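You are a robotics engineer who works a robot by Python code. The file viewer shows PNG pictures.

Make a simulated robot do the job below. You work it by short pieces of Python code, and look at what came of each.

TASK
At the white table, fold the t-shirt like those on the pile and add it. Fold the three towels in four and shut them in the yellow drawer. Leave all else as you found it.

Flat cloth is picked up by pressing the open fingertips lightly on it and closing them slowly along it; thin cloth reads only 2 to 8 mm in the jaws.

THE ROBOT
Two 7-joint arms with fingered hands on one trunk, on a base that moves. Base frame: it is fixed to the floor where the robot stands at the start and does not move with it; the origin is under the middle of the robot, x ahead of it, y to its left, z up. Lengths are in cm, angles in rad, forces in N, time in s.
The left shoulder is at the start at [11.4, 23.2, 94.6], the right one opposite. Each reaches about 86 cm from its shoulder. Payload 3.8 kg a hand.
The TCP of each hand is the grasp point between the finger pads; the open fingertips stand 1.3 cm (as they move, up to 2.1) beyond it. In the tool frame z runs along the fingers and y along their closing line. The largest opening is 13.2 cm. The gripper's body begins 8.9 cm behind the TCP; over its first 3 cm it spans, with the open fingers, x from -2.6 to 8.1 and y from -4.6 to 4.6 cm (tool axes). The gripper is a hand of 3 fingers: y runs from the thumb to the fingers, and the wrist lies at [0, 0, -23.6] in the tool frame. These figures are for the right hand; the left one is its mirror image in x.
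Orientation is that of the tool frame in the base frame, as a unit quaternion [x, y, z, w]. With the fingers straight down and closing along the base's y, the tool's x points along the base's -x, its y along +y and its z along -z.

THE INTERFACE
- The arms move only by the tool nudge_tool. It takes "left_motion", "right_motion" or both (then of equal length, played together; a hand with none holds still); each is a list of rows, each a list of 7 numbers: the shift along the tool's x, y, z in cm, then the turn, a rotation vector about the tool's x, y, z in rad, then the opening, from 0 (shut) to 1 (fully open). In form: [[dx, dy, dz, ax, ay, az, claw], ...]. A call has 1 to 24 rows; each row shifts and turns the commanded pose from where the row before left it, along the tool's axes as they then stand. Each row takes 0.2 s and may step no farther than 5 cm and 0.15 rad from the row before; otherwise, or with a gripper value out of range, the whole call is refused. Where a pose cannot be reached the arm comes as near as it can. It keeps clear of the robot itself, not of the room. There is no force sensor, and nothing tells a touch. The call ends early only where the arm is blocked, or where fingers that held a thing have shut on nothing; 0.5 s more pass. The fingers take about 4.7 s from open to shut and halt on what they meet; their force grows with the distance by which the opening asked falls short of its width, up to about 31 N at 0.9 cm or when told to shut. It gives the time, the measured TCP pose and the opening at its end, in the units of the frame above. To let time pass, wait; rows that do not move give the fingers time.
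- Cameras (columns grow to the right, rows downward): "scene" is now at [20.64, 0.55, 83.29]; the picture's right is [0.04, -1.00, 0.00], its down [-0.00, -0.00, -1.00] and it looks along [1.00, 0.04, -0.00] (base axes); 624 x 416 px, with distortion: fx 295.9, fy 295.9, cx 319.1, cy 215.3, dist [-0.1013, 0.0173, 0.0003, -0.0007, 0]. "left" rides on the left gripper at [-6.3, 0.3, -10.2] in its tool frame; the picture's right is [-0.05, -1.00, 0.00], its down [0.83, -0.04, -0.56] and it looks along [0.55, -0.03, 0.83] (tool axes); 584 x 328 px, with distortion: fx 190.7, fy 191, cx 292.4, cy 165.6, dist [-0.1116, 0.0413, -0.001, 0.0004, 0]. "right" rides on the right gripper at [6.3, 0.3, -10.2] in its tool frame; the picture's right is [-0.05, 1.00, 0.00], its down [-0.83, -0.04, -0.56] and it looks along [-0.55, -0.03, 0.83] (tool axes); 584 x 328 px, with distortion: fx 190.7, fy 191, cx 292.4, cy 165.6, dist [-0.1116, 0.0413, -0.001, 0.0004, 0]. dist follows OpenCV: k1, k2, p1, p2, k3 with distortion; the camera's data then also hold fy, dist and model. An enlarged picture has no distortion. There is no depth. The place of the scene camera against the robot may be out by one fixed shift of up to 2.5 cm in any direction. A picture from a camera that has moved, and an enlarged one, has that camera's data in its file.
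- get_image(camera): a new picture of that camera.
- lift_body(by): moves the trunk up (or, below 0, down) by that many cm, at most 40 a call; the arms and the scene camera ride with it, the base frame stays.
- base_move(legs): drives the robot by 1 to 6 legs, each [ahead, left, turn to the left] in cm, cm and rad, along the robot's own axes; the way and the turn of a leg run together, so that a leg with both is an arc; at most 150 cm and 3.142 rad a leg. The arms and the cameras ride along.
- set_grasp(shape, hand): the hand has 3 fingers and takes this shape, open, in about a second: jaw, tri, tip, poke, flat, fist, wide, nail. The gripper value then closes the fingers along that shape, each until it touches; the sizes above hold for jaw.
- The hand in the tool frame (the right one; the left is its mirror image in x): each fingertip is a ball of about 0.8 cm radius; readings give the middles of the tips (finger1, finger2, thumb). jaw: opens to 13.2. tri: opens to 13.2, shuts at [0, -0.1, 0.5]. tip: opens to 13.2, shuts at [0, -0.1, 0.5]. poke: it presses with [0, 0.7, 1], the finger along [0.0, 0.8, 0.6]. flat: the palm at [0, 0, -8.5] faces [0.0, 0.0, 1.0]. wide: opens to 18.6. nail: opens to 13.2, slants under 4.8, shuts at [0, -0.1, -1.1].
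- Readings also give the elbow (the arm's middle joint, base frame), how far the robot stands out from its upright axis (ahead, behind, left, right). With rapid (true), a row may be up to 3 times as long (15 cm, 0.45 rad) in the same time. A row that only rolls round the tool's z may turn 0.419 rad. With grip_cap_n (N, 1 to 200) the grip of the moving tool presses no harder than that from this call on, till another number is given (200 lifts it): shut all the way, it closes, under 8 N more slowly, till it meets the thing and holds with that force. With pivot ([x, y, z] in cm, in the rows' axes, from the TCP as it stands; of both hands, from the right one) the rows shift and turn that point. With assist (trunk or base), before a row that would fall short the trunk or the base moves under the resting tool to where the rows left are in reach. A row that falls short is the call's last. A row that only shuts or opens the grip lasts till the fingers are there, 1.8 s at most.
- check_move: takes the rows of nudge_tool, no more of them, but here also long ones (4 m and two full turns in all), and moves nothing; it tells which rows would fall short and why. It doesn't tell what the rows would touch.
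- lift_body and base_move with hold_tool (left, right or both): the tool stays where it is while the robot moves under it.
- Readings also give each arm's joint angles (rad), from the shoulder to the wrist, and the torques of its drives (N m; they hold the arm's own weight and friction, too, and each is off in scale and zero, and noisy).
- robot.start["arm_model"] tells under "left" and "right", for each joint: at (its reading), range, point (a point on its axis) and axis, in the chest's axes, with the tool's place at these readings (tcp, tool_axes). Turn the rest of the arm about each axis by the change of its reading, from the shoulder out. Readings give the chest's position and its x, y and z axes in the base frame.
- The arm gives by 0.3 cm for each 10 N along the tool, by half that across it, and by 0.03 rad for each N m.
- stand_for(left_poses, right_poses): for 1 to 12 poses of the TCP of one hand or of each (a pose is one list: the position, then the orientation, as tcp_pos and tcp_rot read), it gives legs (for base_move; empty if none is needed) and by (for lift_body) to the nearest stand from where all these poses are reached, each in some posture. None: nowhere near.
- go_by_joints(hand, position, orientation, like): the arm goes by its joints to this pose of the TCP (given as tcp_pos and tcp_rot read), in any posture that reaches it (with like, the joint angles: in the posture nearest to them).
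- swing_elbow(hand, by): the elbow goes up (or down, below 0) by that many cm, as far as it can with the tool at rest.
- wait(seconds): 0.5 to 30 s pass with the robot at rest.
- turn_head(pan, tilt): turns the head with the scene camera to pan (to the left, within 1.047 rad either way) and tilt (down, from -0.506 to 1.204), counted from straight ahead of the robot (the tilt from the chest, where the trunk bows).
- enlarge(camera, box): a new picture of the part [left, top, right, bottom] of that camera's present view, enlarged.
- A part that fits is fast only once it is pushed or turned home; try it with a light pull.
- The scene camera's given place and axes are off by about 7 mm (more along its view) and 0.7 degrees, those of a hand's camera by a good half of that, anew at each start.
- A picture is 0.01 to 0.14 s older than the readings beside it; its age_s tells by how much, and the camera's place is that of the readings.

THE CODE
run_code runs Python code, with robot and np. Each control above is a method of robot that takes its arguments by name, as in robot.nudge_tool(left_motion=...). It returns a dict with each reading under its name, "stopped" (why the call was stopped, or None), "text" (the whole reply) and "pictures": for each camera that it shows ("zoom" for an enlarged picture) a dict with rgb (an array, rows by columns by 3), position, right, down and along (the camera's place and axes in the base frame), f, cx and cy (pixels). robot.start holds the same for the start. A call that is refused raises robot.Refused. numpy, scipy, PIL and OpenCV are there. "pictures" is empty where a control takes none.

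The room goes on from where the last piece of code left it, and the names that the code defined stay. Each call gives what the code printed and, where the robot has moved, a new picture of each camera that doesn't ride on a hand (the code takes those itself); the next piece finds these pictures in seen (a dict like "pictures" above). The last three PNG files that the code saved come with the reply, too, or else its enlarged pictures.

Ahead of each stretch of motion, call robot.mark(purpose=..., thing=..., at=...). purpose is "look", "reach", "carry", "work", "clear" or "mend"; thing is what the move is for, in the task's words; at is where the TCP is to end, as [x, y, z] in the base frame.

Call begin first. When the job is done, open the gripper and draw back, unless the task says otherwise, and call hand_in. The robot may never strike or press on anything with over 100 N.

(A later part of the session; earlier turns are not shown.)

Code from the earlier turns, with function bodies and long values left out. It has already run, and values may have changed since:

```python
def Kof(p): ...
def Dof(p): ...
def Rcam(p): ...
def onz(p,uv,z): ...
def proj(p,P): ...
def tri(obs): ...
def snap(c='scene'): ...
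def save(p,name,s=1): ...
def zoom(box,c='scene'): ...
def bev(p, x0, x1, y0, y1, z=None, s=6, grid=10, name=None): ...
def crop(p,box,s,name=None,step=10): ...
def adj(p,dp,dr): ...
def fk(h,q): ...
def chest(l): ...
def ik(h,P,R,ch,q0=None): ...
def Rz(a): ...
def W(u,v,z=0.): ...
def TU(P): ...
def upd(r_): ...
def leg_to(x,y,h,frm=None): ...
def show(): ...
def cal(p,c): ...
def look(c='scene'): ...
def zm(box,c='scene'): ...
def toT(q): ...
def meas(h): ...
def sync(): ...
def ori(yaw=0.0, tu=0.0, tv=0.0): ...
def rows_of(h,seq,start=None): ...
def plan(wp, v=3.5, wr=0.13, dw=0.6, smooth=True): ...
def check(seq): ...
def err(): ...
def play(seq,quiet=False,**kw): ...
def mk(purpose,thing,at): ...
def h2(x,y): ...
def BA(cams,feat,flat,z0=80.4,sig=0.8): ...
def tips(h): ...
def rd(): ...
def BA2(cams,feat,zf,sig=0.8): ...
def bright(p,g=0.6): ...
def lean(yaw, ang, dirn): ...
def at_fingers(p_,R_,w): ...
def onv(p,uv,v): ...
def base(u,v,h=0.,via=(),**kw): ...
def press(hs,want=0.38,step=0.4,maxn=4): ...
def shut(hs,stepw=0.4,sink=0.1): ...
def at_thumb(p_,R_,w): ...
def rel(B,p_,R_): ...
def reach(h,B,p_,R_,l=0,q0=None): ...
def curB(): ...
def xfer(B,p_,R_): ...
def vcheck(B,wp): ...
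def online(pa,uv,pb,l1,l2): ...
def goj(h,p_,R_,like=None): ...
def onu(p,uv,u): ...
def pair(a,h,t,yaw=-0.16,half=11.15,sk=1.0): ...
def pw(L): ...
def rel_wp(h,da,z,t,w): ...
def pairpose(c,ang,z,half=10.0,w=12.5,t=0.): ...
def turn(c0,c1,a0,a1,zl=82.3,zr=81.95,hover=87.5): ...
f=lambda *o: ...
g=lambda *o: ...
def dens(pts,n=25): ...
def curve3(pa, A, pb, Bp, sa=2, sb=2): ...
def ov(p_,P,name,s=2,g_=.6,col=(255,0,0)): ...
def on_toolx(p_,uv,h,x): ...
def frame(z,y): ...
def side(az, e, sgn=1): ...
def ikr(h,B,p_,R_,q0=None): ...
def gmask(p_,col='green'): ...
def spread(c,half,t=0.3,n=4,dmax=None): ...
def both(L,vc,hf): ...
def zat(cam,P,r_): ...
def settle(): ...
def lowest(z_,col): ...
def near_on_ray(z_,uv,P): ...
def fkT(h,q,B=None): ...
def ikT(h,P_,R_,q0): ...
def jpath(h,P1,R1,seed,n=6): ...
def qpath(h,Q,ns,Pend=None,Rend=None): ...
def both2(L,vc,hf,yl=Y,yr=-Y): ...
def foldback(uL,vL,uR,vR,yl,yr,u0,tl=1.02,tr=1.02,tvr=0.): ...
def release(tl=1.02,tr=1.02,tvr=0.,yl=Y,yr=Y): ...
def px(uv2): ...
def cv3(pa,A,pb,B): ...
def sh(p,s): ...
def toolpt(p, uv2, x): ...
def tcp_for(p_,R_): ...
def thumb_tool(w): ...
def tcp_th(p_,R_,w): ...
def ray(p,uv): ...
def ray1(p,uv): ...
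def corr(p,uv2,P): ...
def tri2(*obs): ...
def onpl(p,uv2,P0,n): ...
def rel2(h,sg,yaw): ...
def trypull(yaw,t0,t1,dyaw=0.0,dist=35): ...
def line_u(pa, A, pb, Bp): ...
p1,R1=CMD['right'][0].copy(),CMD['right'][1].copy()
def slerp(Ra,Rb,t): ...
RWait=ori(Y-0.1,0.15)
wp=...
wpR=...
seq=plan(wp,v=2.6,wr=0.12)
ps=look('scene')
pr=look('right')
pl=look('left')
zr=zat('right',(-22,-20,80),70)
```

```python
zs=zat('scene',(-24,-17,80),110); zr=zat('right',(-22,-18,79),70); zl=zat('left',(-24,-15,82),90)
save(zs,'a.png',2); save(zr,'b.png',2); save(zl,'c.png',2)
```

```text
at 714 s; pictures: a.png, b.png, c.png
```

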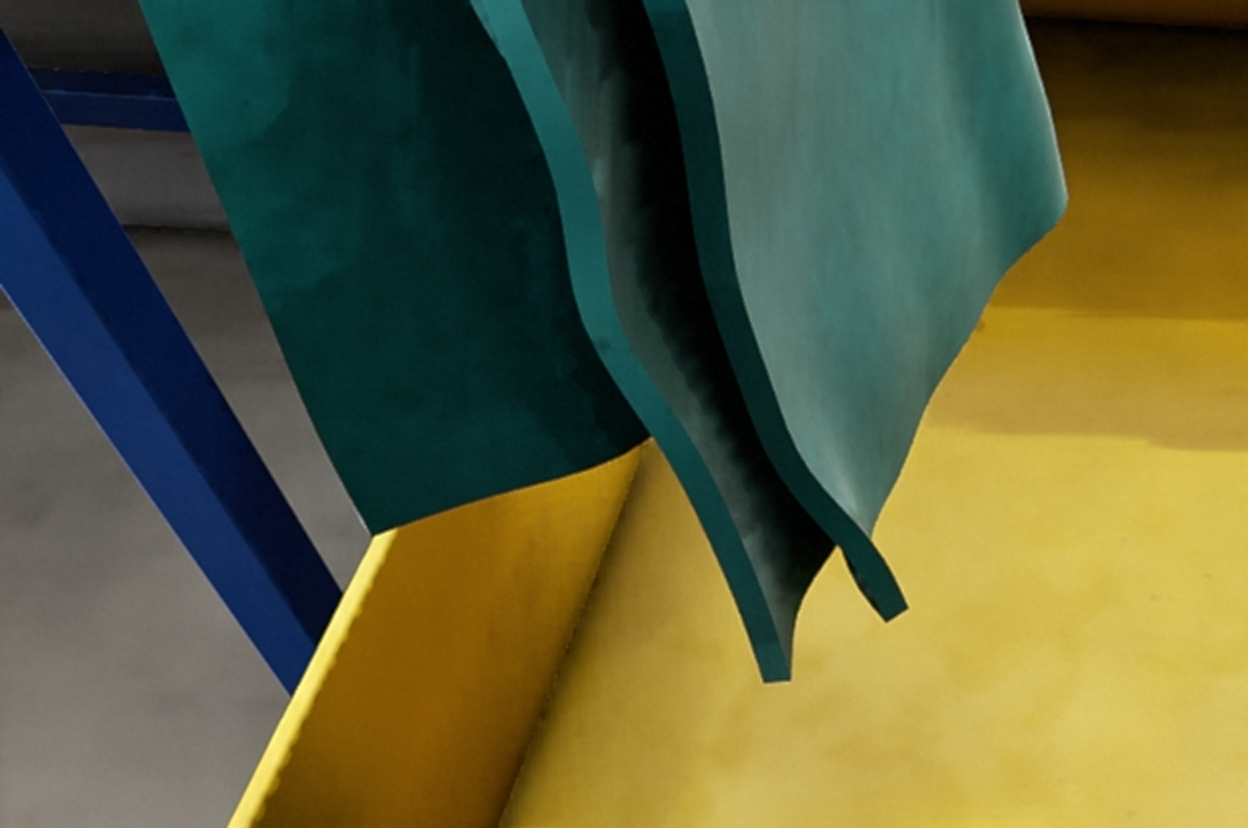

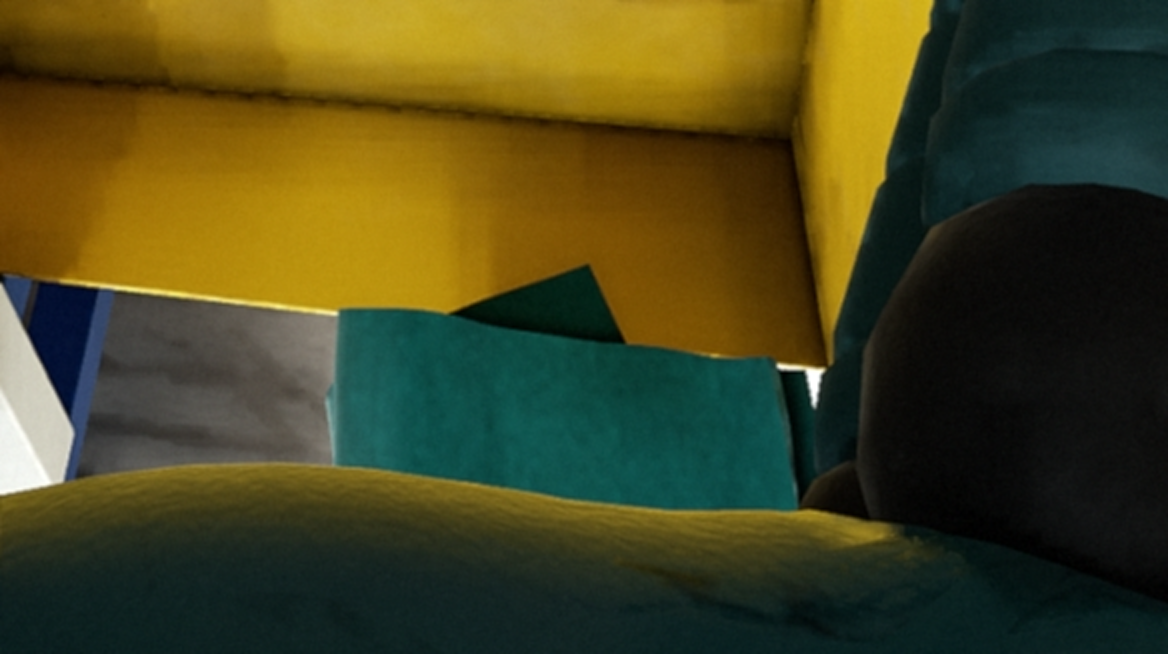

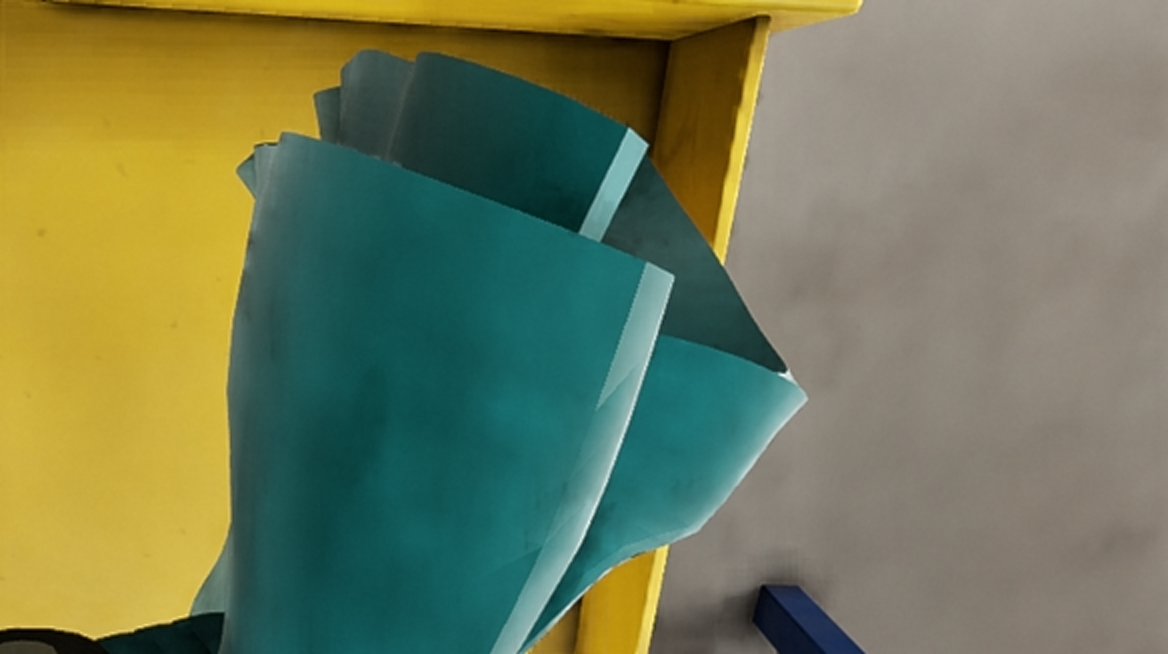

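```python
for vv in (-11,-14,-17,-20): print(vv,np.round(onv(zr,px((588,265)),vv)[0],1), np.round(onv(zs,px((373,535)),vv)[0],1))
print(tri2((zs,(373,535)),(zr,(588,265))), tri2((zs,(373,535)),(zl,(640,150))))
print('outer R',tri2((zs,(897,615)),(zr,(772,358)),(zl,(237,170))),'inner R',tri2((zs,(777,682)),(zl,(315,95))))
print('far R',tri2((zs,(1067,205)),(zr,(340,310))))
zs2=zat('scene',(-25,-18,92),130); save(zs2,'a.png',2)
```

```text
-11 [-22.5 -11.   72.7] [-24.1 -11.   77. ]
-14 [-22.4 -14.   74. ] [-27.7 -14.   81.2]
-17 [-22.4 -17.   75.3] [-31.3 -17.   85.4]
-20 [-22.4 -20.   76.7] [-34.9 -20.   89.7]
(array([-21.87,  -8.92,  72.73]), [1.11, 1.11]) (array([-27.69, -14.07,  81.22]), [0.06, 0.06])
outer R (array([-27.31, -22.11,  79.83]), [0.39, 0.32, 0.5]) inner R (array([-28.5 , -20.43,  79.62]), [0.4, 0.4])
far R (array([-14.95, -22.84,  79.31]), [0.72, 0.72])
at 714 s; pictures: a.png
```

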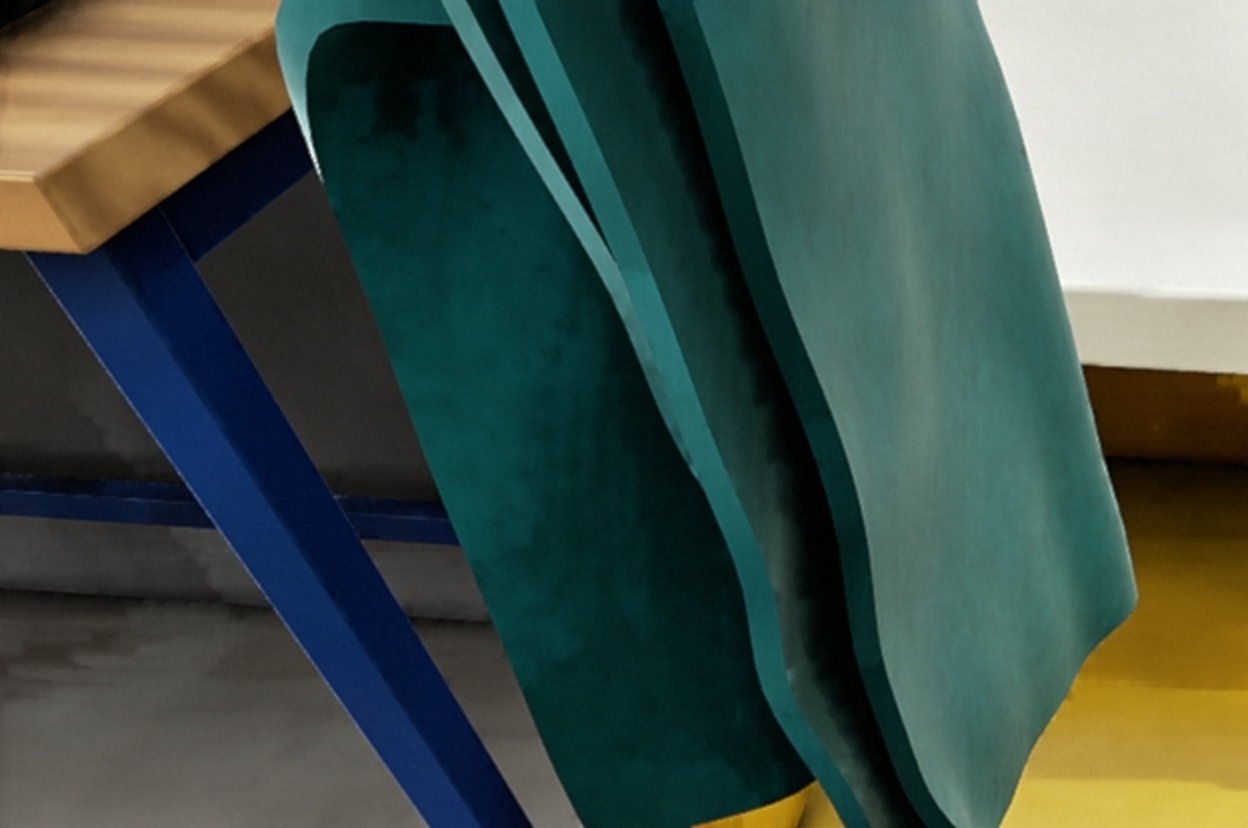

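```python
L=[((-22,-17.8,93),0.0),((-22,-18.0,90),0.08),((-22,-22,85.5),0.28),((-22,-27.3,79.5),0.48),((-22,-31,74.5),0.6),((-22,-32.5,71.6),0.62)]
wp={'left':[(np.array(p_,float),ori(np.pi,0,t_),0.0) for p_,t_ in L]}
seq=plan(wp,v=1.6,wr=0.08); print(len(seq['left']), np.round(wp['left'][-1][1],2)); c=check(seq)
```

```text
20 [[ 1.   -0.    0.  ]
 [-0.   -0.81  0.58]
 [-0.   -0.58 -0.81]]
check: left hand would fall short: row 20 (row 20: the arm would meet the robot's body; short by 1.5 cm and 0.017 rad; the last pose is in reach with the trunk moved by -10.0 cm; with assist the robot looks for a place from which the rows are in reach)
left fingertips at the last pose, as now bent (base frame): [[41.0, -1.4, 70.4], [43.4, -1.4, 70.4], [42.3, 0.4, 72.2]]
at 714 s; pictures: scene
```

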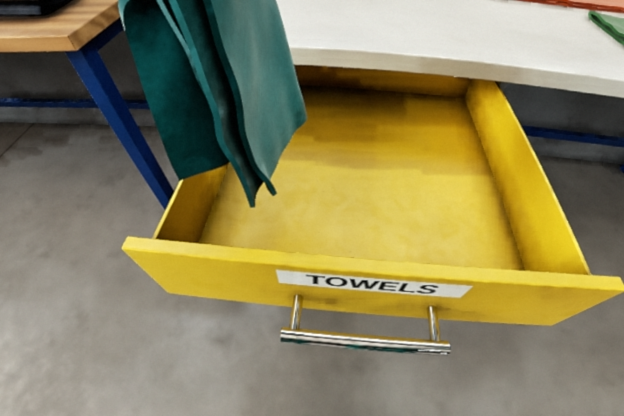

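```python
L2=L+[((-22,-38.5,72.5),0.5),((-22,-39,85),0.2)]
wp2={'left':[(np.array(p_,float),ori(np.pi,0,t_),0.0) for p_,t_ in L2]}
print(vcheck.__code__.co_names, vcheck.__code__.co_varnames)
for Bv in ((-62,-38,0.0),(-62,-44,0.0)):
    try: print(Bv, vcheck(Bv,wp2))
    except Exception as ex: print('ERR',ex)
```

```text
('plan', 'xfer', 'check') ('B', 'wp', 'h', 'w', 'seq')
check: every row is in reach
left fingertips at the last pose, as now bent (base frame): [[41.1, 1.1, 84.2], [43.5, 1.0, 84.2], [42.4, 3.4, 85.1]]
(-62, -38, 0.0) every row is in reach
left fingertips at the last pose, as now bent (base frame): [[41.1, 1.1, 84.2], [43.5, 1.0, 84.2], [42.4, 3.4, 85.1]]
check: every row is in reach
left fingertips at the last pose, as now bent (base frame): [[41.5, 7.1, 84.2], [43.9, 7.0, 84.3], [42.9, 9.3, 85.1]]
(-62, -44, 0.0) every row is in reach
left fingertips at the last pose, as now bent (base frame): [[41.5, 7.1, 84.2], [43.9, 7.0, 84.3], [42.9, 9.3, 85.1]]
at 714 s; pictures: scene
```

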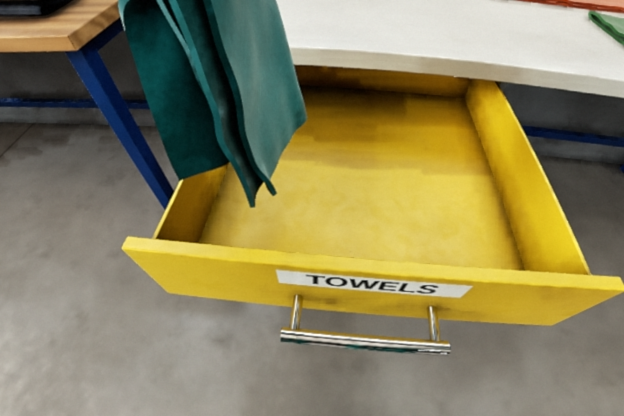

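```python
mk('carry','teal towel',(-22,-32.5,71.6))
base(-62,-40,0.0,hold_tool='left')
upd(robot.turn_head(pan=0.45,tilt=0.95))
sync(); show()
seq=plan(wp,v=1.6,wr=0.08)
if 'every row' in str(check(seq)):
    play(seq)
    ps=look('scene'); pr=look('right'); pl=look('left')
    save(ps,'a.png',2); save(pr,'b.png',2); save(pl,'c.png',2)
```

```text
held {'left': ([-0.07, 0.46, 0.02], 0.003, 1.6), 'right': ([0.0, 0.0, 0.0], 0.0, 7.83)}
base [-61.71 -39.23] 0.003
left T [-22.03 -19.13  98.03] rot [1.0, -0.031, 0.0, -0.002] w 1.6 q [1.927, 1.213, -1.784, 2.047, 1.813, -1.215, -0.45]
right T [-18.68 -76.73  89.44] rot [-0.653, 0.754, -0.057, 0.052] w 7.83 q [1.339, 1.538, -1.473, 1.944, 1.489, -1.086, -2.314]
base [2.25, -4.98, -0.057] [-61.71 -39.25   0.  ] trunk [-48.0, 0.1] clock 718.4
check: every row is in reach
left fingertips at the last pose, as now bent (base frame): [[41.0, -1.4, 70.4], [43.4, -1.4, 70.4], [42.3, 0.4, 72.1]]
rows 20 {'left': ([-0.02, 0.0, 0.05], 0.004, 1.45), 'right': ([0.0, -0.01, -0.01], 0.0, 7.83)}
at 723 s; pictures: scene, a.png, b.png, c.png
```

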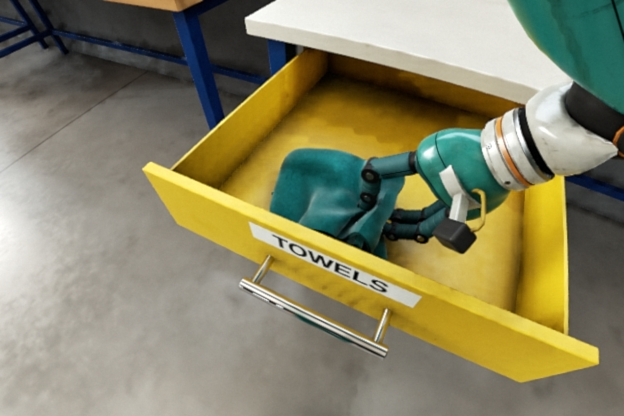

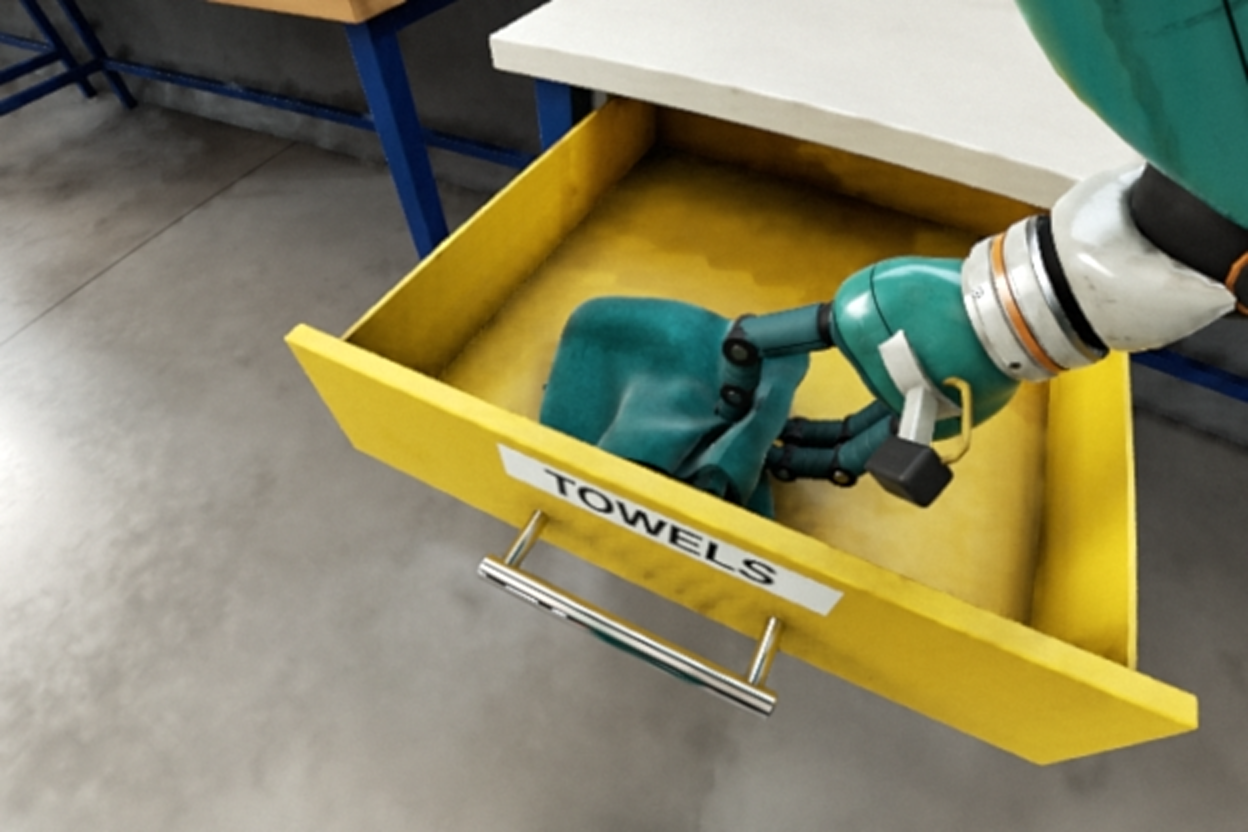

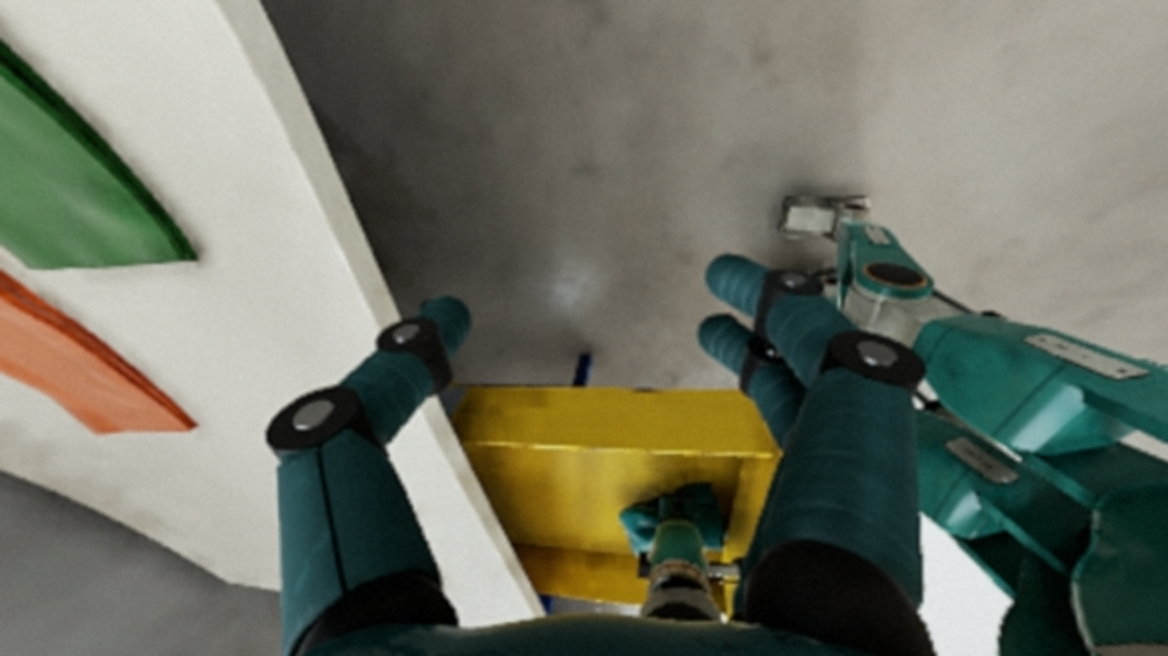

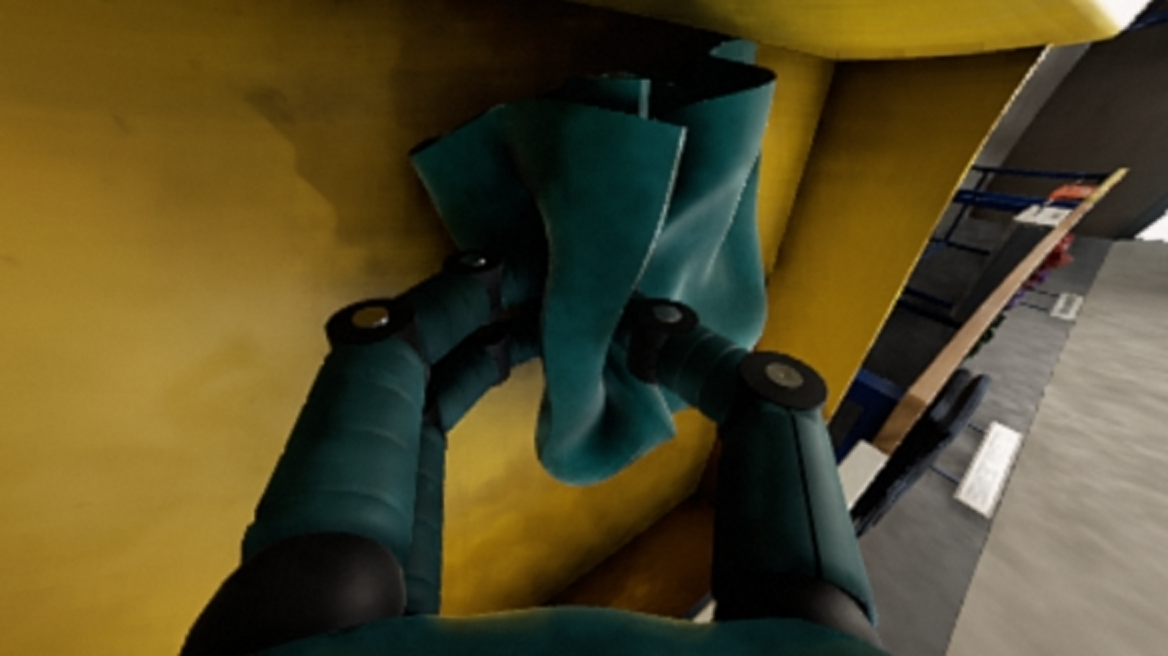

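```python
zs=zat('scene',(-22,-28,70),100); zr=zat('right',(-22,-30,70),50); zl=zat('left',(-25,-29,69),150)
save(zs,'a.png',2); save(zr,'b.png',2)
import PIL.Image as I
im=(255*(zl['rgb']/255.)**0.55).astype(np.uint8); I.fromarray(im).resize((im.shape[1]*2,im.shape[0]*2)).save('c.png')
```

```text
at 723 s; pictures: a.png, b.png, c.png
```

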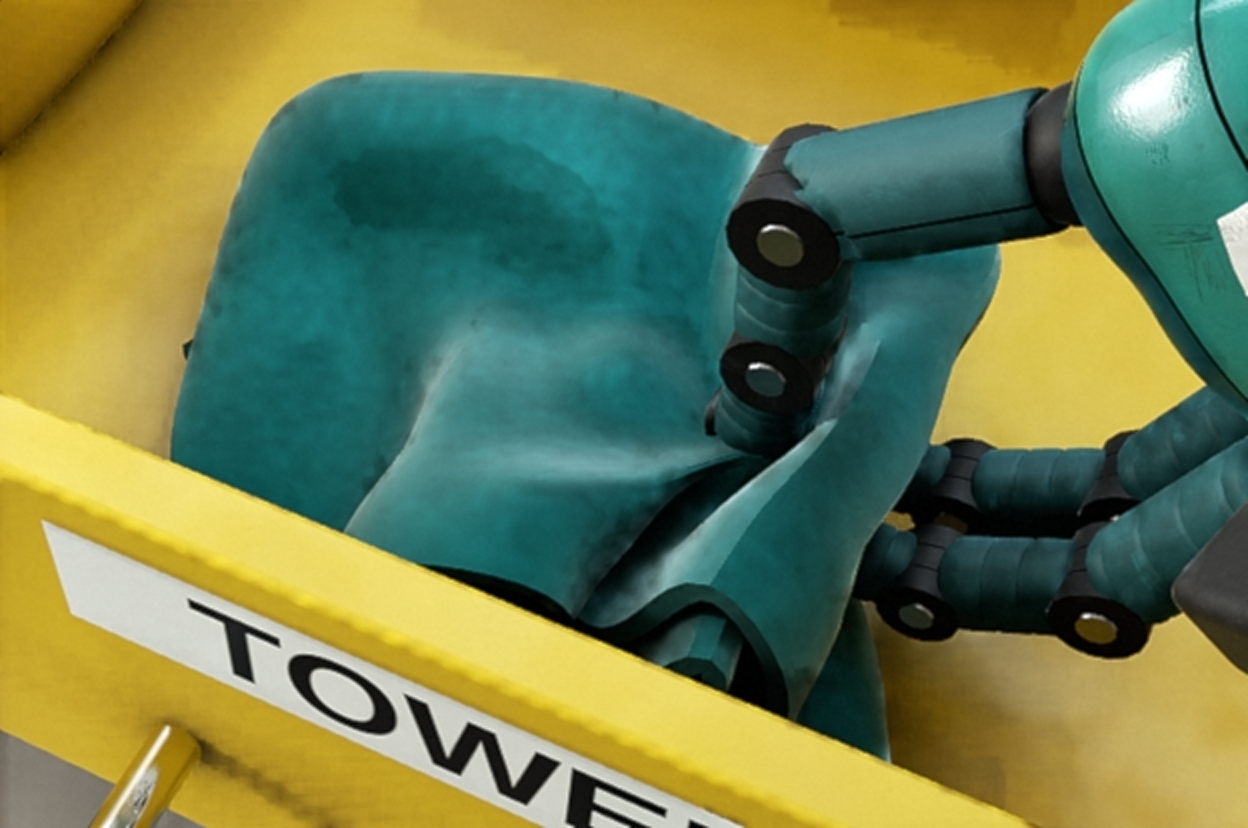

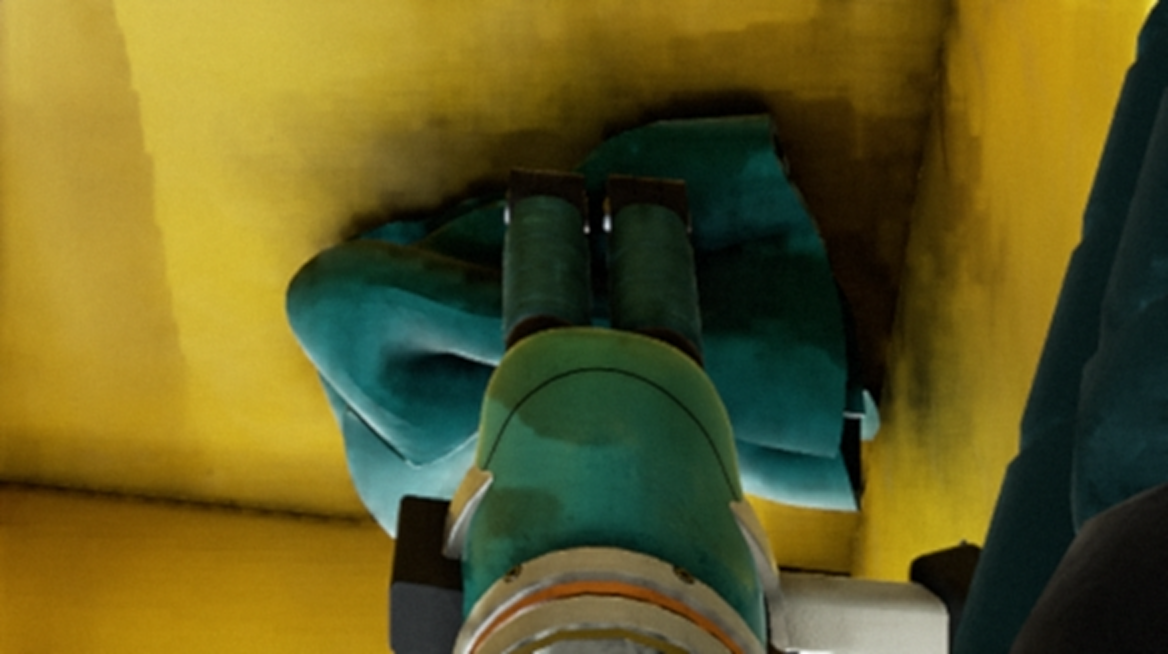

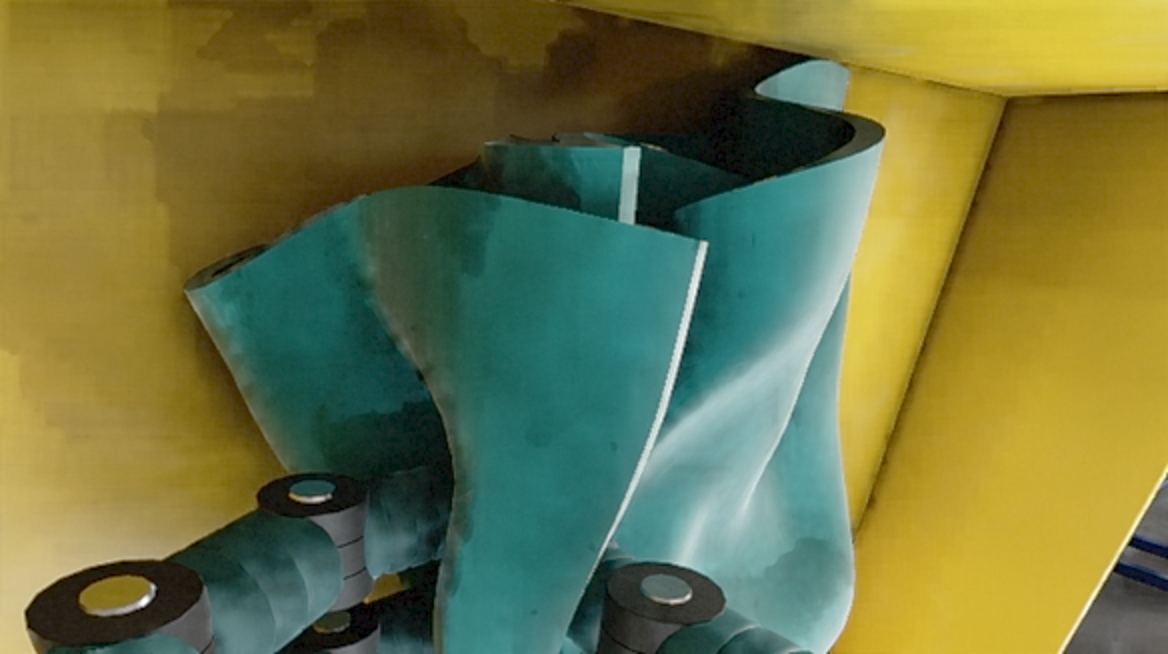

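```python
wp={'left':[(np.array([-22,-31,78.]),ori(np.pi,0,0.35),0.0),(np.array([-22,-28,90.]),ori(np.pi,0,0.1),0.0),(np.array([-22,-25,101.]),ori(np.pi),0.0)]}
seq=plan(wp,v=1.8,wr=0.08)
if 'every row' in str(check(seq)):
    mk('mend','teal towel',(-22,-25,101))
    play(seq)
    upd(robot.turn_head(pan=0.45,tilt=0.6))
    ps=look('scene'); pr=look('right'); pl=look('left')
    save(ps,'a.png',2); save(pr,'b.png',2); save(pl,'c.png',2)
```

```text
check: every row is in reach
left fingertips at the last pose, as now bent (base frame): [[41.4, 5.8, 100.6], [43.8, 5.7, 100.6], [42.8, 8.2, 100.8]]
rows 17 {'left': ([-0.03, 0.06, -0.01], 0.006, 1.44), 'right': ([0.0, -0.01, -0.03], 0.0, 7.83)}
at 729 s; pictures: scene, a.png, b.png, c.png
```

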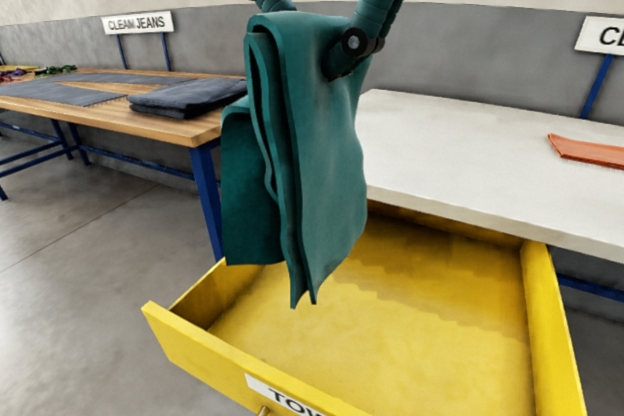

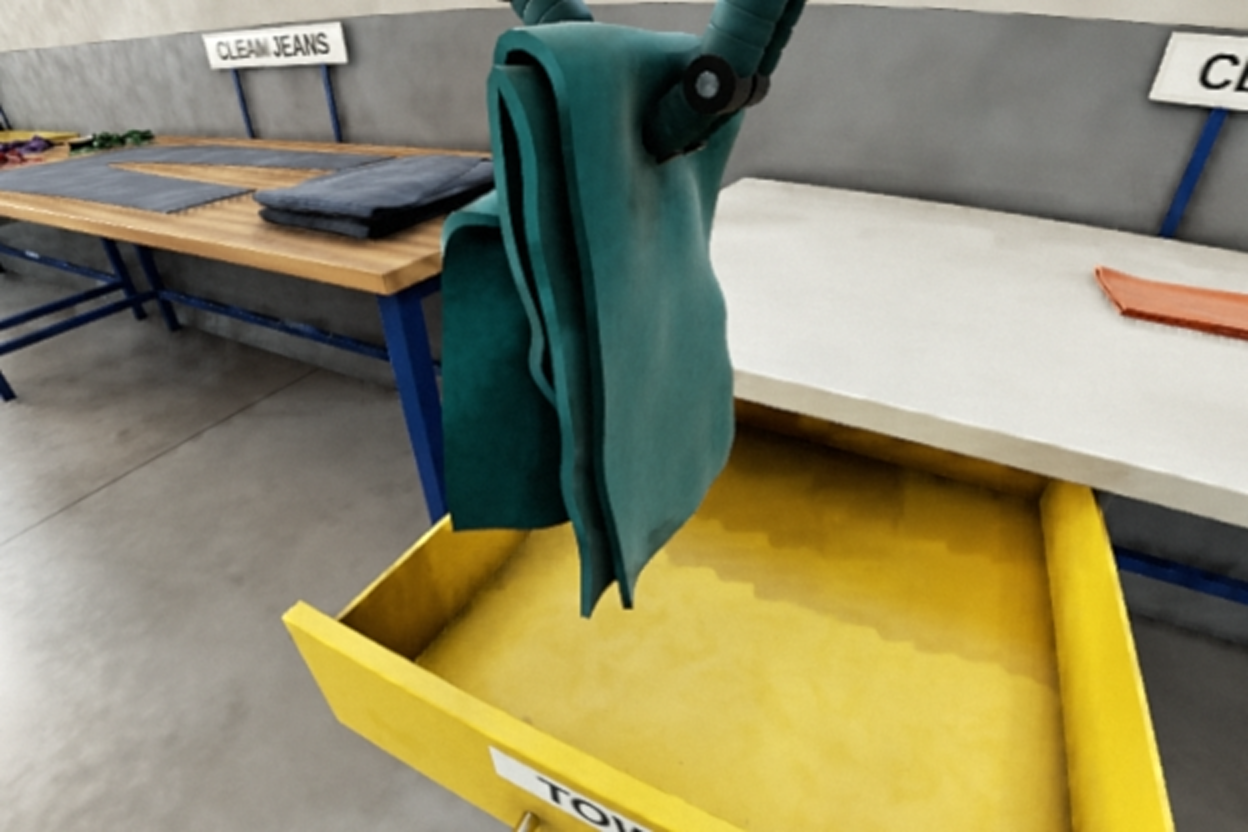

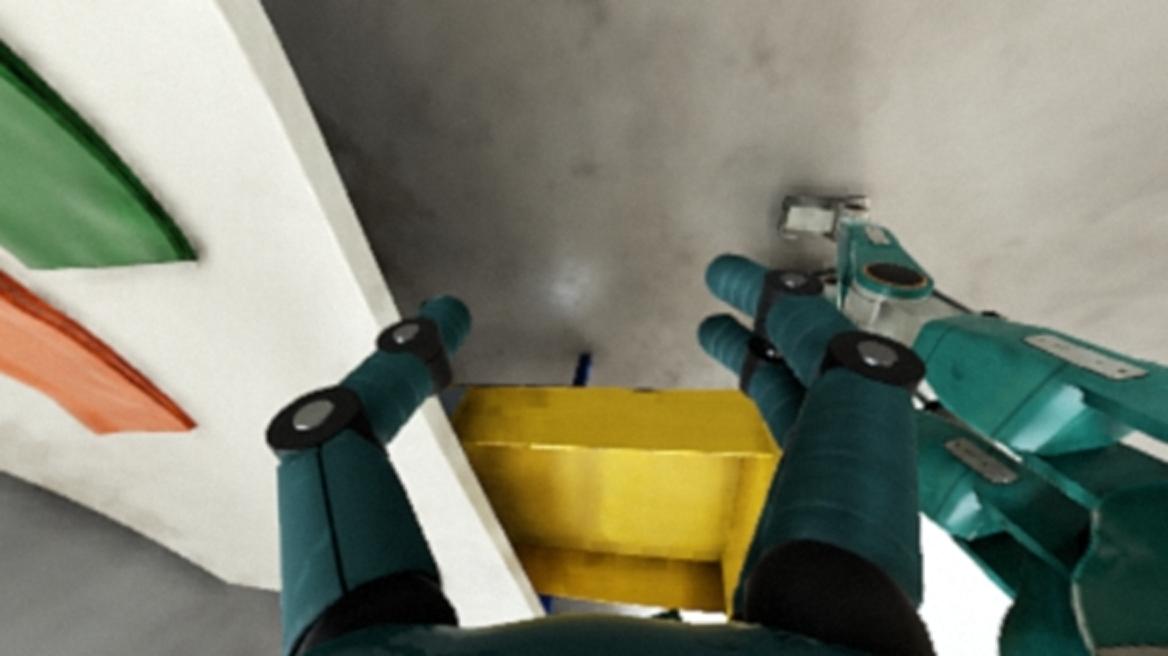

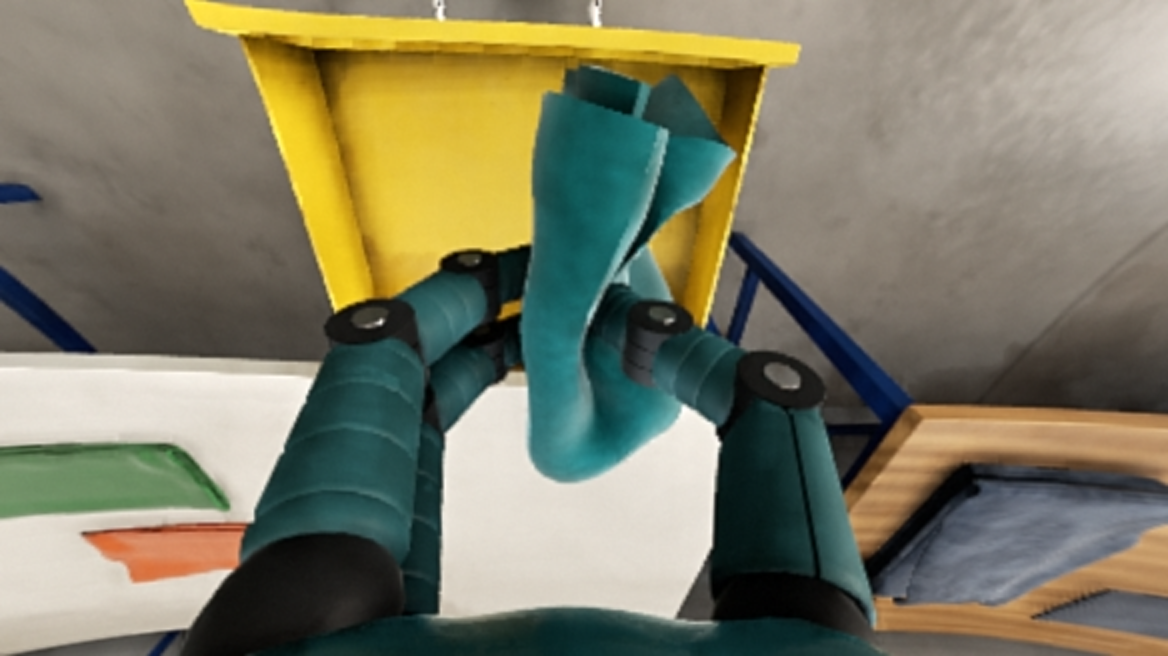

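```python
seq=plan({'left':[(np.array([-19,-25,104.]),ori(np.pi+0.65),0.0)]},v=1.8,wr=0.1)
if 'every row' in str(check(seq)):
    mk('look','teal towel',(-19,-25,104))
    play(seq)
    zs=zat('scene',(-21,-25,92),200)
    im=(255*(zs['rgb']/255.)**0.6).astype(np.uint8); I.fromarray(im).resize((im.shape[1]*2,im.shape[0]*2)).save('a.png')
```

```text
check: every row is in reach
left fingertips at the last pose, as now bent (base frame): [[45.5, 4.9, 103.5], [47.4, 6.3, 103.5], [45.1, 7.7, 103.9]]
rows 7 {'left': ([0.01, 0.1, 0.03], 0.005, 1.44), 'right': ([0.01, 0.0, -0.01], 0.0, 7.83)}
at 732 s; pictures: scene, a.png
```

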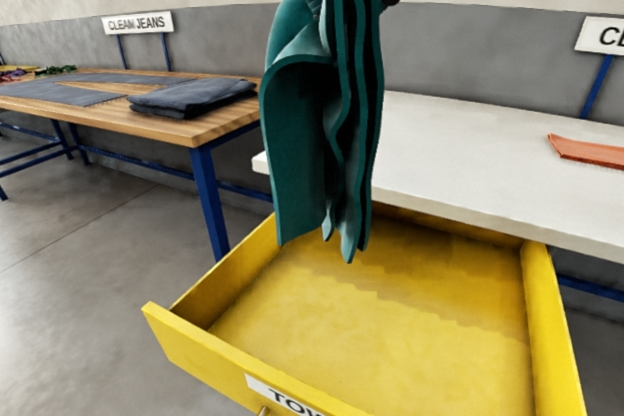

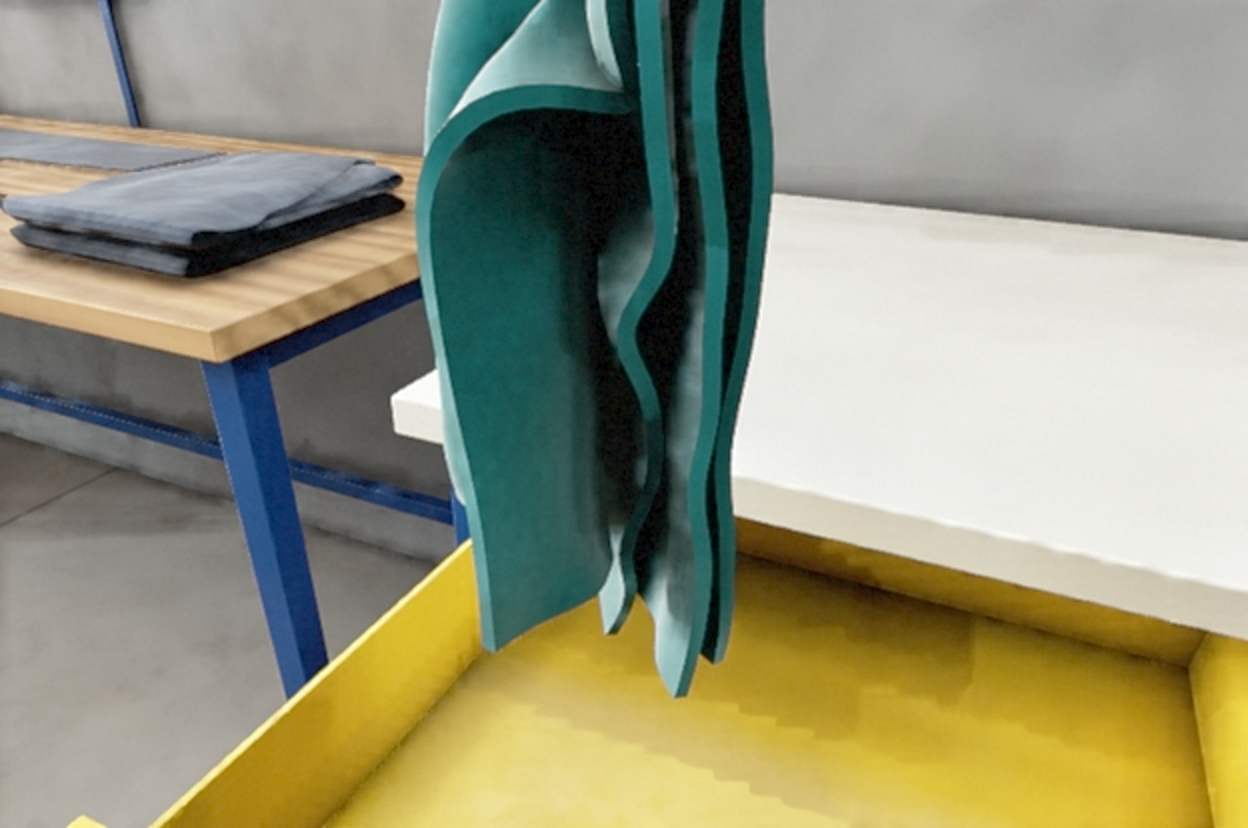

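```python
L=[((-21,-12,101),0.25,0.0),((-21.5,-3.5,96),0.0,0.0),((-21.5,-2.5,90),0,0.0),((-21.5,-5.5,86.5),0,0.1),((-21.5,-12,84.5),0,0.3),((-21.5,-19,80.5),0,0.55),((-21.5,-24,76.5),0,0.68)]
wp={'left':[(np.array(p_,float),ori(np.pi+dy,0,t_),0.0) for p_,dy,t_ in L]}
seq=plan(wp,v=2.0,wr=0.08); print(len(seq['left']))
if 'every row' in str(check(seq)):
    mk('carry','teal towel',(-21.5,-33.5,71.5))
    play(seq)
    upd(robot.turn_head(pan=0.45,tilt=0.95))
    zs=zat('scene',(-22,-18,74),160); pl=look('left')
    def sb(p_,name,g_=0.65):
        im=(255*(p_['rgb']/255.)**g_).astype(np.uint8); I.fromarray(im).resize((im.shape[1]*2,im.shape[0]*2),I.BICUBIC).save(name)
    sb(zs,'a.png'); sb(pl,'b.png')
```

```text
28
check: every row is in reach
left fingertips at the last pose, as now bent (base frame): [[42.0, 7.2, 75.3], [44.4, 7.1, 75.3], [43.3, 8.8, 77.1]]
rows 28 {'left': ([-0.1, -0.06, 0.04], 0.006, 1.43), 'right': ([0.01, 0.0, 0.02], 0.0, 7.83)}
at 741 s; pictures: scene, a.png, b.png
```

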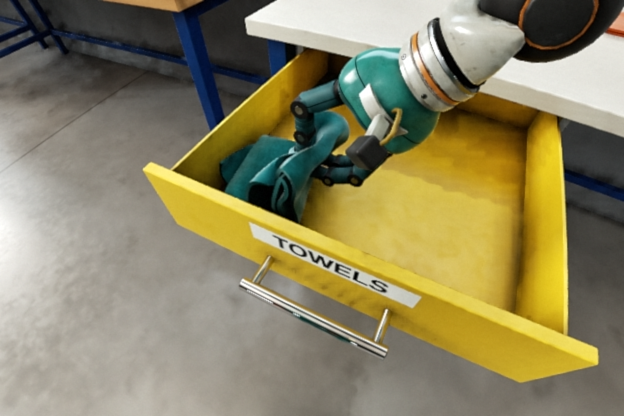

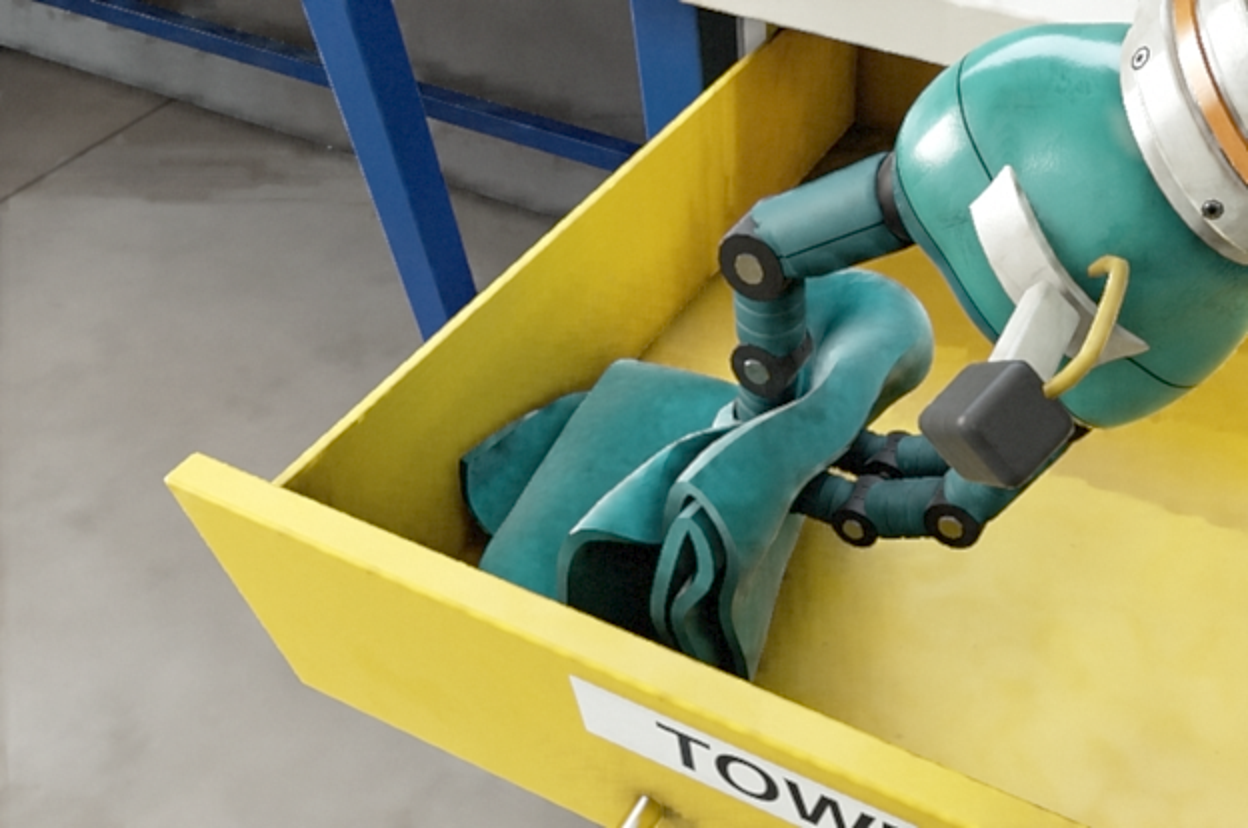

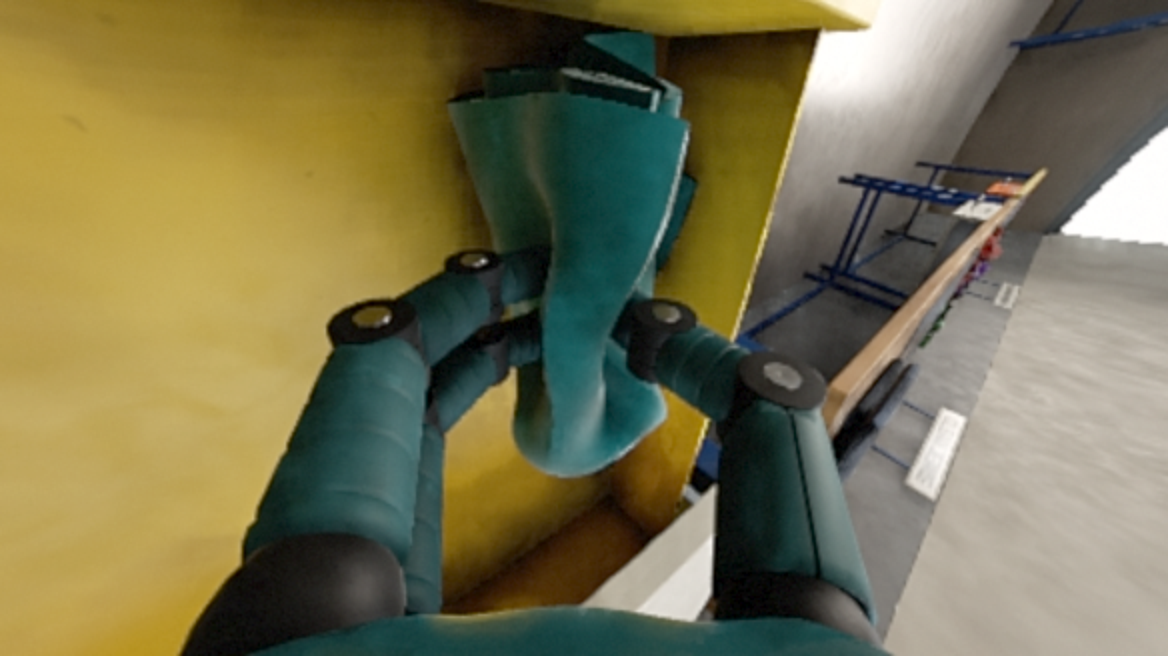

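```python
L=[((-21.5,-29,74.2),0.7),((-21.5,-33,72.2),0.72),((-21.5,-35,71.4),0.72)]
seq=plan({'left':[(np.array(p_,float),ori(np.pi,0,t_),0.0) for p_,t_ in L]},v=1.4,wr=0.08)
if 'every row' in str(check(seq)):
    play(seq)
    zs=zat('scene',(-22,-26,70),140); pl=look('left'); zr=zat('right',(-22,-28,70),50)
    sb(zs,'a.png'); sb(pl,'b.png'); sb(zr,'c.png')
```

```text
check: every row is in reach
left fingertips at the last pose, as now bent (base frame): [[41.3, -3.7, 70.3], [43.7, -3.9, 70.3], [42.6, -2.0, 72.1]]
rows 9 {'left': ([-0.07, -0.06, 0.04], 0.003, 1.43), 'right': ([0.0, -0.01, 0.0], 0.0, 7.83)}
at 743 s; pictures: scene, a.png, b.png, c.png
```

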